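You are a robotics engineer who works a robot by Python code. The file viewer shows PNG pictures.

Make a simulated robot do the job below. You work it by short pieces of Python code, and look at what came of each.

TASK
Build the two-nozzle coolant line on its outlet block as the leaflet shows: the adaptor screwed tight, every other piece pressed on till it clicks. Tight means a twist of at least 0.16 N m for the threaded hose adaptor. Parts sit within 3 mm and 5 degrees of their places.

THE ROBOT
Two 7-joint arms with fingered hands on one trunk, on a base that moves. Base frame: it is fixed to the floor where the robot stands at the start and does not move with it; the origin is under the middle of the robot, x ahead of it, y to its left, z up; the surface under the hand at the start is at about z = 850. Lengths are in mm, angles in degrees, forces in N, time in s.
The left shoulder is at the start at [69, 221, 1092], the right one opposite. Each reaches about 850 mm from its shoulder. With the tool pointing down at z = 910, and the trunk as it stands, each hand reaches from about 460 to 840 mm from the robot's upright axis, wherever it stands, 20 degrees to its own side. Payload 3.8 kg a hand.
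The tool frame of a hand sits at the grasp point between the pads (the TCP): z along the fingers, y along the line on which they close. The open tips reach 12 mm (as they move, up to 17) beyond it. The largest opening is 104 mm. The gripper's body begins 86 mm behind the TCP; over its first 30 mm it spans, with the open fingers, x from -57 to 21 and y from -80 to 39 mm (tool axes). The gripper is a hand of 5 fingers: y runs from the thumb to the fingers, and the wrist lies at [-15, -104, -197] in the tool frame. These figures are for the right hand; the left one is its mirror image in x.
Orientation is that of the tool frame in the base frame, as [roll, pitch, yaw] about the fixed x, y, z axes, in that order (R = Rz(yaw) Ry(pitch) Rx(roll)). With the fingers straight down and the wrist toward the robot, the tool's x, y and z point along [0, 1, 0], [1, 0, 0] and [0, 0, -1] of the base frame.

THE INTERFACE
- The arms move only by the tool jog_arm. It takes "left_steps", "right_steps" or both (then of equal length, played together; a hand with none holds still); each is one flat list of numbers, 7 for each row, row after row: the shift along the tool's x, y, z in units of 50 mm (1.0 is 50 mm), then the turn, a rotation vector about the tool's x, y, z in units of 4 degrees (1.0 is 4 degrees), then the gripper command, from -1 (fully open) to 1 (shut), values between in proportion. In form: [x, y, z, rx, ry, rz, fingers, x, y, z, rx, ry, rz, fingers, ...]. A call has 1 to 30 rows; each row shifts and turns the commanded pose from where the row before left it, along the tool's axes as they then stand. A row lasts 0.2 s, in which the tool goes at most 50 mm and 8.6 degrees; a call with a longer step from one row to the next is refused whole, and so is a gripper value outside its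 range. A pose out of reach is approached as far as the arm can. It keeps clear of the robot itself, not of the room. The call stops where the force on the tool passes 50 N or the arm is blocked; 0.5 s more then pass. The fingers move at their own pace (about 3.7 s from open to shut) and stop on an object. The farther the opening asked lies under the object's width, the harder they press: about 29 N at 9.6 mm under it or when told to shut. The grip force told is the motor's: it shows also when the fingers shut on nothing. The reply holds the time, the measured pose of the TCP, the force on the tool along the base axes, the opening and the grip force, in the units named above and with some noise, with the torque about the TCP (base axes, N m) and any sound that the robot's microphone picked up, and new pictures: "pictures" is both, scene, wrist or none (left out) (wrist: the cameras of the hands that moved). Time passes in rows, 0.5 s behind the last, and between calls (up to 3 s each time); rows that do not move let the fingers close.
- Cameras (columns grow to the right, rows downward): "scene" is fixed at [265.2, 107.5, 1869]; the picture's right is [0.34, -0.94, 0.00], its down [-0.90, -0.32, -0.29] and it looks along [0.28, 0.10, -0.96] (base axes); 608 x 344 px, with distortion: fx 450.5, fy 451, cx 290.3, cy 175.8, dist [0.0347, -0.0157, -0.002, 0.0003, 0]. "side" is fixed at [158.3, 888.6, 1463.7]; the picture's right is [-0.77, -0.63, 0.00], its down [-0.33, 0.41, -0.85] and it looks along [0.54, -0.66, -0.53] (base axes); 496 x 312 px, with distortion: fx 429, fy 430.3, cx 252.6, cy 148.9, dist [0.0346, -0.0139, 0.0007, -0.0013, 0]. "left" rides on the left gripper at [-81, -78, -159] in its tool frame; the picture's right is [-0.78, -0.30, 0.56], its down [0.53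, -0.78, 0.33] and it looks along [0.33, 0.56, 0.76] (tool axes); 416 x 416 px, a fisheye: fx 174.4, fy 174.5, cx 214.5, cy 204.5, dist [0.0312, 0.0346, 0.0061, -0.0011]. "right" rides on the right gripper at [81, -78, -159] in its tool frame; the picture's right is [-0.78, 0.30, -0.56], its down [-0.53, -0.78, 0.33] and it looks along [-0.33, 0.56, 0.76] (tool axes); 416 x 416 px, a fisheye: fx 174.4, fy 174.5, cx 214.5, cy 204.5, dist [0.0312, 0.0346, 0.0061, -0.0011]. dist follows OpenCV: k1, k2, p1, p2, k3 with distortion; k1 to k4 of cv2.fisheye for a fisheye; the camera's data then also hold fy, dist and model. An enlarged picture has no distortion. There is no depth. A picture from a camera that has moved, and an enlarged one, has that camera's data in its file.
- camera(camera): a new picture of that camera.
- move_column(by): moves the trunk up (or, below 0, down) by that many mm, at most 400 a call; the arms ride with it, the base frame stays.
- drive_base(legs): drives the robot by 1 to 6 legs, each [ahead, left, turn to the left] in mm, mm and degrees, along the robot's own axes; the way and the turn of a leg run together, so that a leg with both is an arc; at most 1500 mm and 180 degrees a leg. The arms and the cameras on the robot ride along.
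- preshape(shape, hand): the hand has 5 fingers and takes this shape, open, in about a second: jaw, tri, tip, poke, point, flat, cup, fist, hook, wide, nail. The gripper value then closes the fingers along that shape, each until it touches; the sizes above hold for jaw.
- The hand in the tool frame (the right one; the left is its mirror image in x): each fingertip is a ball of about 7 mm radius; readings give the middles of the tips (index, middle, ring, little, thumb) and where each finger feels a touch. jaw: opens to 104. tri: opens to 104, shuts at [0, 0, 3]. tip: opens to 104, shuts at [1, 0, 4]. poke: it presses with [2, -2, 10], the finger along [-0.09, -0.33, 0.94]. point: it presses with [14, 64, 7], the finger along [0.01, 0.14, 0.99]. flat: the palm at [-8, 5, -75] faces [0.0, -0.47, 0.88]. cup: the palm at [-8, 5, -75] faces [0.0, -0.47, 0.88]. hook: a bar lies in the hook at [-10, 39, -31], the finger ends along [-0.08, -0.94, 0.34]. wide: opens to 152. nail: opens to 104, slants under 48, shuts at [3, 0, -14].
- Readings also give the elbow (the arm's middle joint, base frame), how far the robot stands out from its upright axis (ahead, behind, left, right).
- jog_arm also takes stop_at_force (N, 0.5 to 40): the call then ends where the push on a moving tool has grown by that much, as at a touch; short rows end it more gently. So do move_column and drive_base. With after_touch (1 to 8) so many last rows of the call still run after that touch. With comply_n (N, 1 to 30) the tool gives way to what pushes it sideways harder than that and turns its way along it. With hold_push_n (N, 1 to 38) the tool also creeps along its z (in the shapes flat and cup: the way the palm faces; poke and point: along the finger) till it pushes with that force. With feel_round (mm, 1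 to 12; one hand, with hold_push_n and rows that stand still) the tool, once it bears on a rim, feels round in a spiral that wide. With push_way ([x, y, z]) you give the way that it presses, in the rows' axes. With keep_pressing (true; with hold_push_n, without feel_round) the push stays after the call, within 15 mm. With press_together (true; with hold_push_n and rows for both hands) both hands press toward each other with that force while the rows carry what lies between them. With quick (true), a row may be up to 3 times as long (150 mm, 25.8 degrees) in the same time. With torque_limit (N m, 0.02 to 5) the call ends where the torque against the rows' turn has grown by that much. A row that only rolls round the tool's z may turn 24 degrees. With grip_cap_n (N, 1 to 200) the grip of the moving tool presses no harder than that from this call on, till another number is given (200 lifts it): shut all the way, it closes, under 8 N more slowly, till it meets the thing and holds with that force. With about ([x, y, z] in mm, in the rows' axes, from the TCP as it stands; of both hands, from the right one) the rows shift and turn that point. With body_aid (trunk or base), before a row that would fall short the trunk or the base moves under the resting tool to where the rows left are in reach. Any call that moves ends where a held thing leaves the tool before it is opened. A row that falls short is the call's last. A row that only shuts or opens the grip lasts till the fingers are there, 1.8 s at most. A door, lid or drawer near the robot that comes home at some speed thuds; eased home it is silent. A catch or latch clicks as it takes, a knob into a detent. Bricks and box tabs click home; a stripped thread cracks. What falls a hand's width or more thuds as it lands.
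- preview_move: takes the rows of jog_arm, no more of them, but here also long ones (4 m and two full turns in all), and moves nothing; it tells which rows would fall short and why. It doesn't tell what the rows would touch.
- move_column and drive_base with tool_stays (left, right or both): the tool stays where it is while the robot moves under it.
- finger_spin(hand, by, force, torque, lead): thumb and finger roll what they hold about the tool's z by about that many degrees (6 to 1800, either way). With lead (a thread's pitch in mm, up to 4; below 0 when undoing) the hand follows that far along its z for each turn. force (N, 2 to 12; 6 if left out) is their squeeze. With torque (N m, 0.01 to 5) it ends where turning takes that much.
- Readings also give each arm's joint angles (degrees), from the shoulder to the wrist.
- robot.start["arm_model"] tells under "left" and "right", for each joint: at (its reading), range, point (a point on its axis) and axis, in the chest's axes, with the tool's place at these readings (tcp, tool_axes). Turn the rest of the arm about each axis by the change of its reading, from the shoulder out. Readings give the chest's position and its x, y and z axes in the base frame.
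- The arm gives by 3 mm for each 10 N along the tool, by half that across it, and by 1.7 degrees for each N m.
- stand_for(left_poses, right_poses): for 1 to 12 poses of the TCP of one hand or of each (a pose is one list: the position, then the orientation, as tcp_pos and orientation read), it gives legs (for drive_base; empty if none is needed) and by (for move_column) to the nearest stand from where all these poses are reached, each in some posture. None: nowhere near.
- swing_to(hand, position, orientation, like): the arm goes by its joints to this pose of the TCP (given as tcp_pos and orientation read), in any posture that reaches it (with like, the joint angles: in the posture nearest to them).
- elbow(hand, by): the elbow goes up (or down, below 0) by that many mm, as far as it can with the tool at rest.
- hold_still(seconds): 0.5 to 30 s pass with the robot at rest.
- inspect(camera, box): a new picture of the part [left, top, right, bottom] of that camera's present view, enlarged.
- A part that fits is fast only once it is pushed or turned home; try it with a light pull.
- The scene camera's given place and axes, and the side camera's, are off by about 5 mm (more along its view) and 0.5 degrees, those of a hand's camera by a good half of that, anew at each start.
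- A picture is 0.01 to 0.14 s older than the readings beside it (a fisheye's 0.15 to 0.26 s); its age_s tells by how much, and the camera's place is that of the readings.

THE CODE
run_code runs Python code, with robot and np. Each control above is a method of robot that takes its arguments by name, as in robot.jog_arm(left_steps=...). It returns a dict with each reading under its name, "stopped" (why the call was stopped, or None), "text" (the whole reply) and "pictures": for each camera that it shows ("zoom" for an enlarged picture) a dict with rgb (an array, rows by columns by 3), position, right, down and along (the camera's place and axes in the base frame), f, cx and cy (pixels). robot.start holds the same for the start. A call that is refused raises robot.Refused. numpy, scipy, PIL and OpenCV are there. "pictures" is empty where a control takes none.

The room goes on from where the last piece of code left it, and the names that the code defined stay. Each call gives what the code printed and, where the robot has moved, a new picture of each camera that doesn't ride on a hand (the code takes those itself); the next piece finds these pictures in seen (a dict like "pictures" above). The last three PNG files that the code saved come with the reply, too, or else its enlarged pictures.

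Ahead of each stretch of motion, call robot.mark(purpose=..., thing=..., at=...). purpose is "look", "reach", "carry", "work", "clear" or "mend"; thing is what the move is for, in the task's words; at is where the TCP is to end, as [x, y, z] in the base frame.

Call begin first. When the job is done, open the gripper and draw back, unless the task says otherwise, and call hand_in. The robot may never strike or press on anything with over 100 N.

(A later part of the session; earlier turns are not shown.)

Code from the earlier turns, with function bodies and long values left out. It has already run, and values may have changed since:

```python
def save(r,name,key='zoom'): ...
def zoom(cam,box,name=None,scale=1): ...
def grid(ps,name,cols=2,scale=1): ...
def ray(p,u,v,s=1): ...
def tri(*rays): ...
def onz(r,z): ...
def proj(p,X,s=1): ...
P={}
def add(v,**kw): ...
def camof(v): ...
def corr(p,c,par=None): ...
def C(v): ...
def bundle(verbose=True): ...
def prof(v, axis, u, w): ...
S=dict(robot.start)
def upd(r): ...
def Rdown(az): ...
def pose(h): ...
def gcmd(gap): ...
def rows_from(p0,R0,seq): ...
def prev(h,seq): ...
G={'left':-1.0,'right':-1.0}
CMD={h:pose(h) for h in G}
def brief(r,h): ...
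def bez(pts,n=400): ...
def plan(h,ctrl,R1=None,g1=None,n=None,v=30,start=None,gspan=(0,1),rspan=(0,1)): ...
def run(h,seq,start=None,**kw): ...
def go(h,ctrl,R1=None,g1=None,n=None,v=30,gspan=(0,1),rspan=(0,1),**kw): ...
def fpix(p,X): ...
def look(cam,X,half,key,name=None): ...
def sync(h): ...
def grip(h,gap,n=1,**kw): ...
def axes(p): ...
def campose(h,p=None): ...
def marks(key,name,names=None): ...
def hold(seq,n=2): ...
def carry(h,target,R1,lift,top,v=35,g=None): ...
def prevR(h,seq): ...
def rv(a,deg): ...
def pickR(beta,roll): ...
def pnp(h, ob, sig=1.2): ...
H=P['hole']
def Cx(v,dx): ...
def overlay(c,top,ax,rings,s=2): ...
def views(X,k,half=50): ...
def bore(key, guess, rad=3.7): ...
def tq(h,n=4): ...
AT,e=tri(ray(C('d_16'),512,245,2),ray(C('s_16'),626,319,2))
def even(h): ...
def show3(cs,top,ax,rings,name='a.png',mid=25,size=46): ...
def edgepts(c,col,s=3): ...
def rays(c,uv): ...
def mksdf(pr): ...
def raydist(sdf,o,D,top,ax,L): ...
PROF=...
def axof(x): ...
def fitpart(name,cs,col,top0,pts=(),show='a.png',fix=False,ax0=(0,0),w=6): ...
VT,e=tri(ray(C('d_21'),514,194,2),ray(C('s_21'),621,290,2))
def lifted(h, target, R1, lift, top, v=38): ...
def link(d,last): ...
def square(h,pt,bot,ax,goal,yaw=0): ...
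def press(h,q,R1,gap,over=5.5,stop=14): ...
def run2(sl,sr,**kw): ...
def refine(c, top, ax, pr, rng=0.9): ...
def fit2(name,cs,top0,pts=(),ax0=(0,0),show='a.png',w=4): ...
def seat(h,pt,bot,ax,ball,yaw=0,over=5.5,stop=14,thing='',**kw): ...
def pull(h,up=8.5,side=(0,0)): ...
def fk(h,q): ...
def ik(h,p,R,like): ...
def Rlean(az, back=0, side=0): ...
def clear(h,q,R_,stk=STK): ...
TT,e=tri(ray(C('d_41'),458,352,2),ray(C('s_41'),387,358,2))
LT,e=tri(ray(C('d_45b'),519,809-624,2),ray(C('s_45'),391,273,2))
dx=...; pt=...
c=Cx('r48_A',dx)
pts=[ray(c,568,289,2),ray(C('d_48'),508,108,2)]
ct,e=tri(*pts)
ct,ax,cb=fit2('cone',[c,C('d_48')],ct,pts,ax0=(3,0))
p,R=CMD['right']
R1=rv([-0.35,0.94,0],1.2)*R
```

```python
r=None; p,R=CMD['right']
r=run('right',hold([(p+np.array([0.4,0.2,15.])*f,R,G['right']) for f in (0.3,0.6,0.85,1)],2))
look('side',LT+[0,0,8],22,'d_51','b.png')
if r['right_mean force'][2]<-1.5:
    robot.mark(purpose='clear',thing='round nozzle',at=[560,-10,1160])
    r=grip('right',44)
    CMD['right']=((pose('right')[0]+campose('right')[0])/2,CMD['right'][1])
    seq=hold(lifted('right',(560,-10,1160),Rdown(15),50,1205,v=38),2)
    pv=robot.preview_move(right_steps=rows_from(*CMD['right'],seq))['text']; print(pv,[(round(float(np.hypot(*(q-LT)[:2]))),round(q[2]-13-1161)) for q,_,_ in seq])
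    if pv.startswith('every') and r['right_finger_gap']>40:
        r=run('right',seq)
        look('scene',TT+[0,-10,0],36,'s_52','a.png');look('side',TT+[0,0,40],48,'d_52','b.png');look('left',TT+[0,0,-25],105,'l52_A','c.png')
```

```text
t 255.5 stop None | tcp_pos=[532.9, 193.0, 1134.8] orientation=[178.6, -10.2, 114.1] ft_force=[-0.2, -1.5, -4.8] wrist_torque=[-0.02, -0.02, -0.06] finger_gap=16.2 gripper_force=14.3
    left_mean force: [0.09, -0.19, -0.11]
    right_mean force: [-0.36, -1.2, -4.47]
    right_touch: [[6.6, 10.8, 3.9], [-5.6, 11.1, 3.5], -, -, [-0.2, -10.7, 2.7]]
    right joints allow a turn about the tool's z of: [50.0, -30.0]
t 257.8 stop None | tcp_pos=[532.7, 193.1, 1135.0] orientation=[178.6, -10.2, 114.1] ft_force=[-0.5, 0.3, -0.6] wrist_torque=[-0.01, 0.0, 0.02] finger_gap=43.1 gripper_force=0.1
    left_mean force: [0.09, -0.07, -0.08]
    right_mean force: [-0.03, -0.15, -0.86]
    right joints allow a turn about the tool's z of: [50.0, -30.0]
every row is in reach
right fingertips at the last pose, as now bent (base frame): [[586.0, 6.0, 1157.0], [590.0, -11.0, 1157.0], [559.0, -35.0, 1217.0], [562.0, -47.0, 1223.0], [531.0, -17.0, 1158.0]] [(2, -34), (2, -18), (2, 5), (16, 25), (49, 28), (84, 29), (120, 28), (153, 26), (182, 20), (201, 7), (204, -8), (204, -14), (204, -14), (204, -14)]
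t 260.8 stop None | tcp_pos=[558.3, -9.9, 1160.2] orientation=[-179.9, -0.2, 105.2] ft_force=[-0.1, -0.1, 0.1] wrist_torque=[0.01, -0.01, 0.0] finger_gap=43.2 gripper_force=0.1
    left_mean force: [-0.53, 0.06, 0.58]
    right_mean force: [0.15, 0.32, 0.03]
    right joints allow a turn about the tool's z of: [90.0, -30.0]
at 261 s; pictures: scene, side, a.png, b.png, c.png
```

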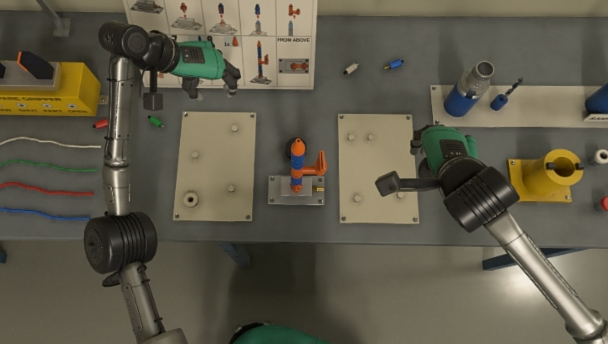

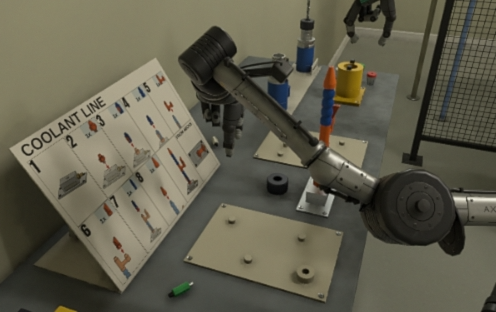

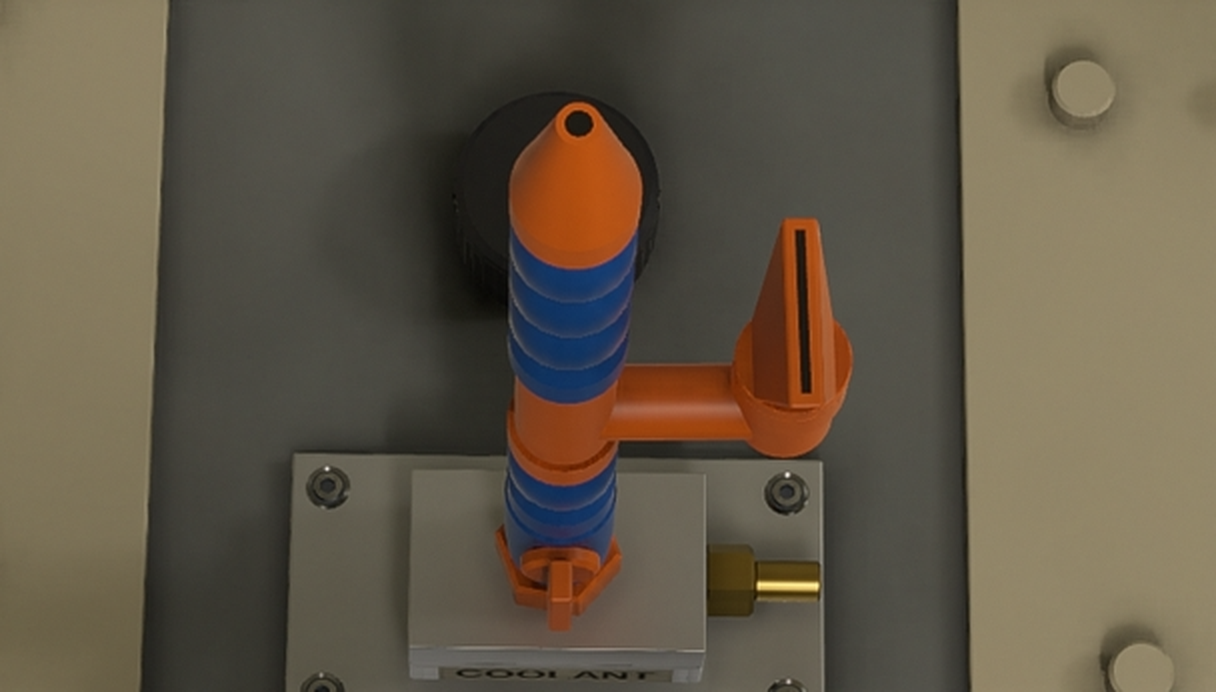

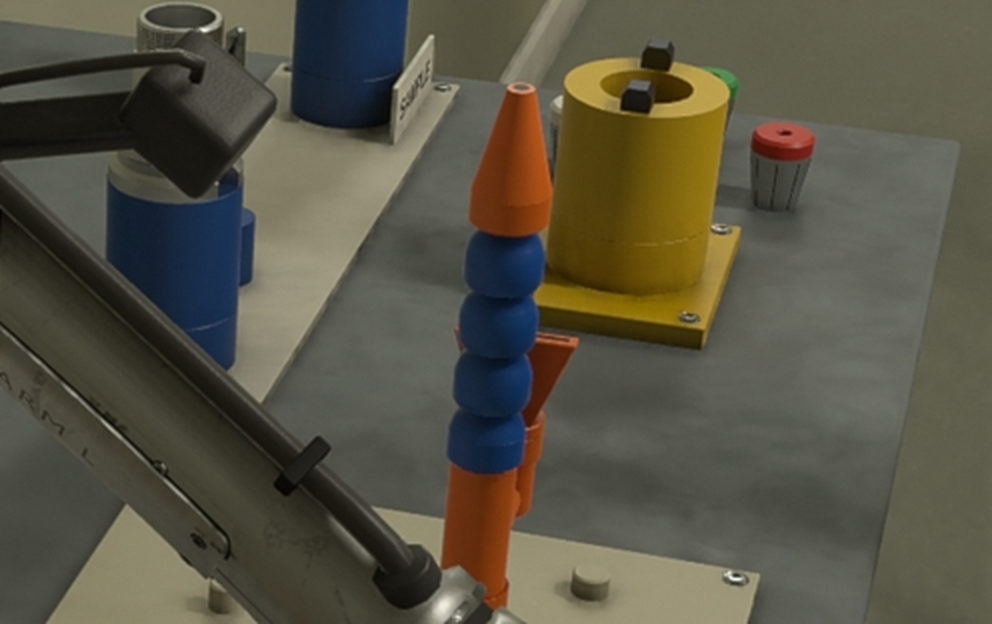

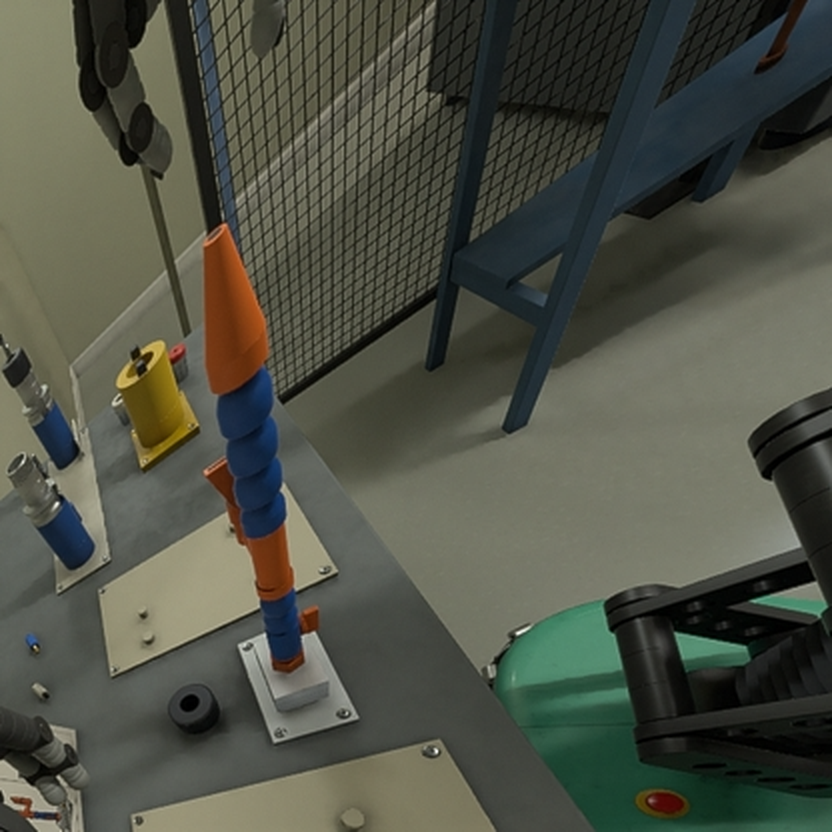

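```python
tp,e=tri(ray(C('s_52'),579,123,2),ray(C('d_52'),522,87,2)); print('tip - hole',tp-H,e)
a=onz(ray(C('s_52'),801,230,2),P['fl1'][2]);b=onz(ray(C('s_52'),807,393,2),P['fl2'][2]); print('slot',np.degrees(np.arctan2(*(a-b)[1::-1])),'branch',np.degrees(np.arctan2(*((a+b)/2-TT)[1::-1])))
look('scene',AT+[-5,0,0],16,'s_53','a.png')
d=onz(ray(C('s_52'),560,598,2),VT[2]-11.5)-VT; print('handle',np.degrees(np.arctan2(d[1],d[0]))+360)
print([proj(C('s_53'),onz(ray(C('s_16'),u,v,2),H[2]+1.5),2) for u,v in((531,496),(671,520))])
grid([robot.start['pictures']['scene'],robot.camera(camera='scene')['pictures']['scene']],'b.png',1,1.5)
```

```text
tip - hole [ -0.4   -0.9  277.62] [0.12, 0.12]
slot 20.801087290351578 branch -69.61526253245286
handle 199.2498005680832
[array([540.85, 498.48]), array([682.76, 522.82])]
at 261 s; pictures: a.png, b.png
```

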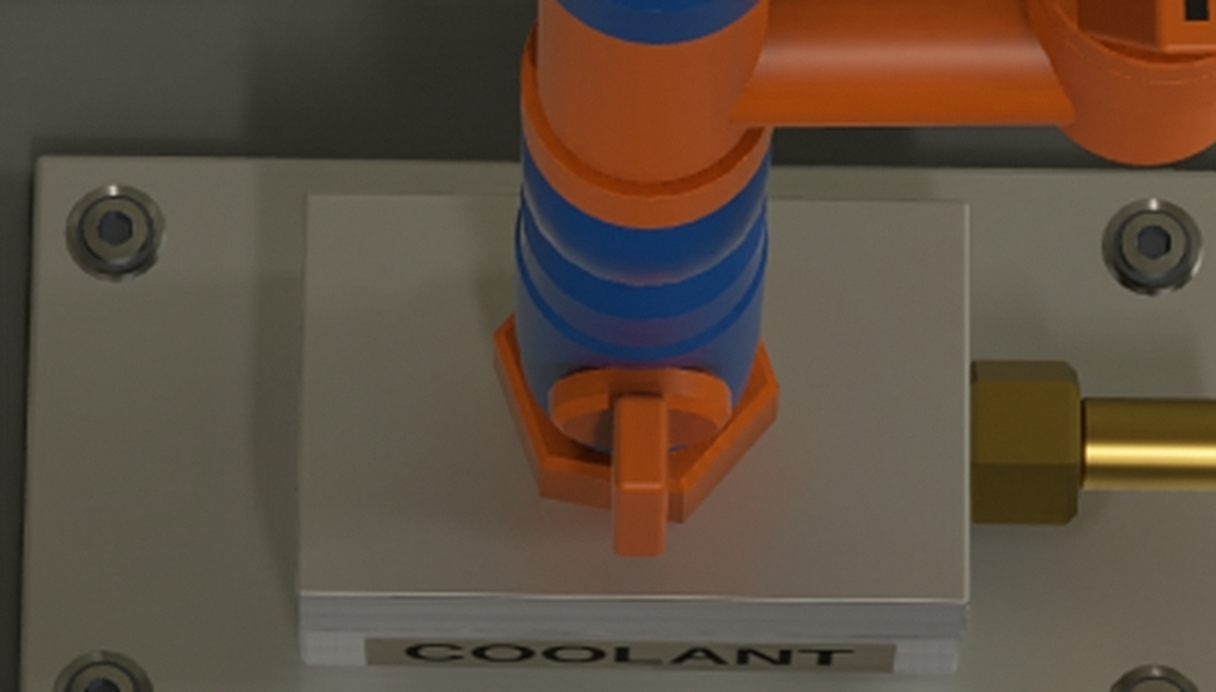

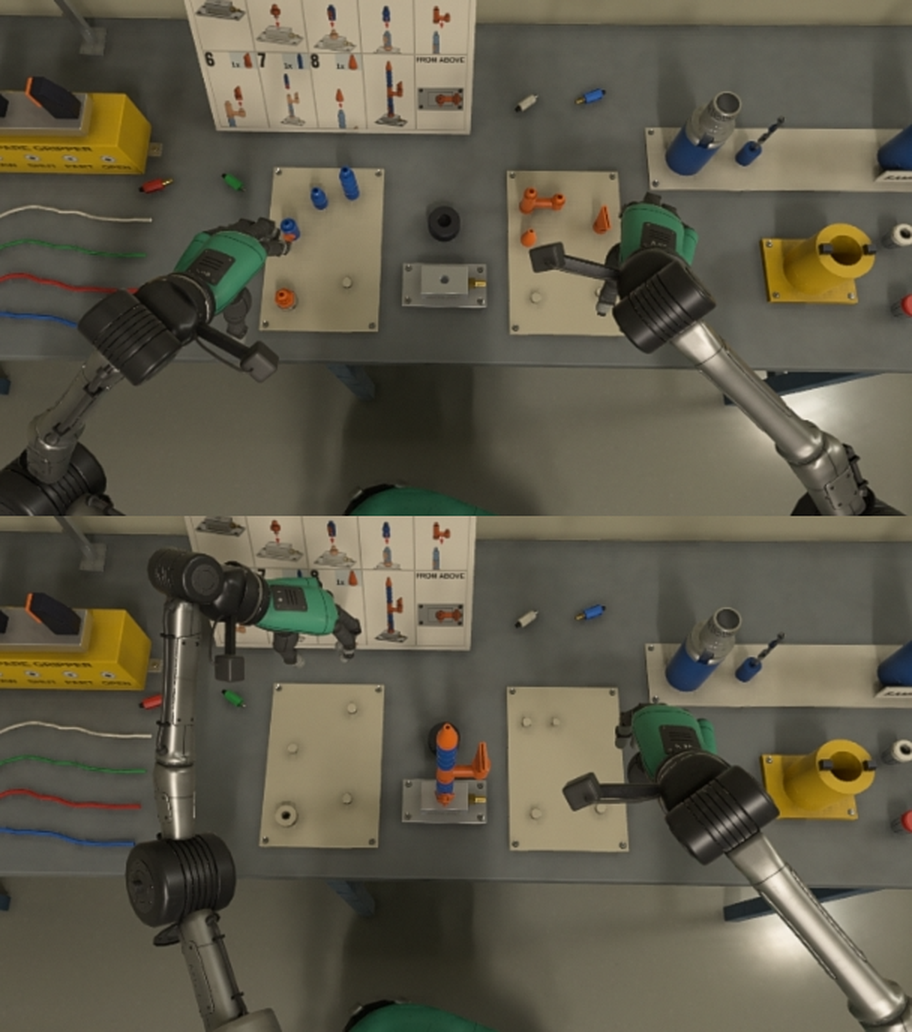

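Request:
hand_in()

```text
Handed in.
```

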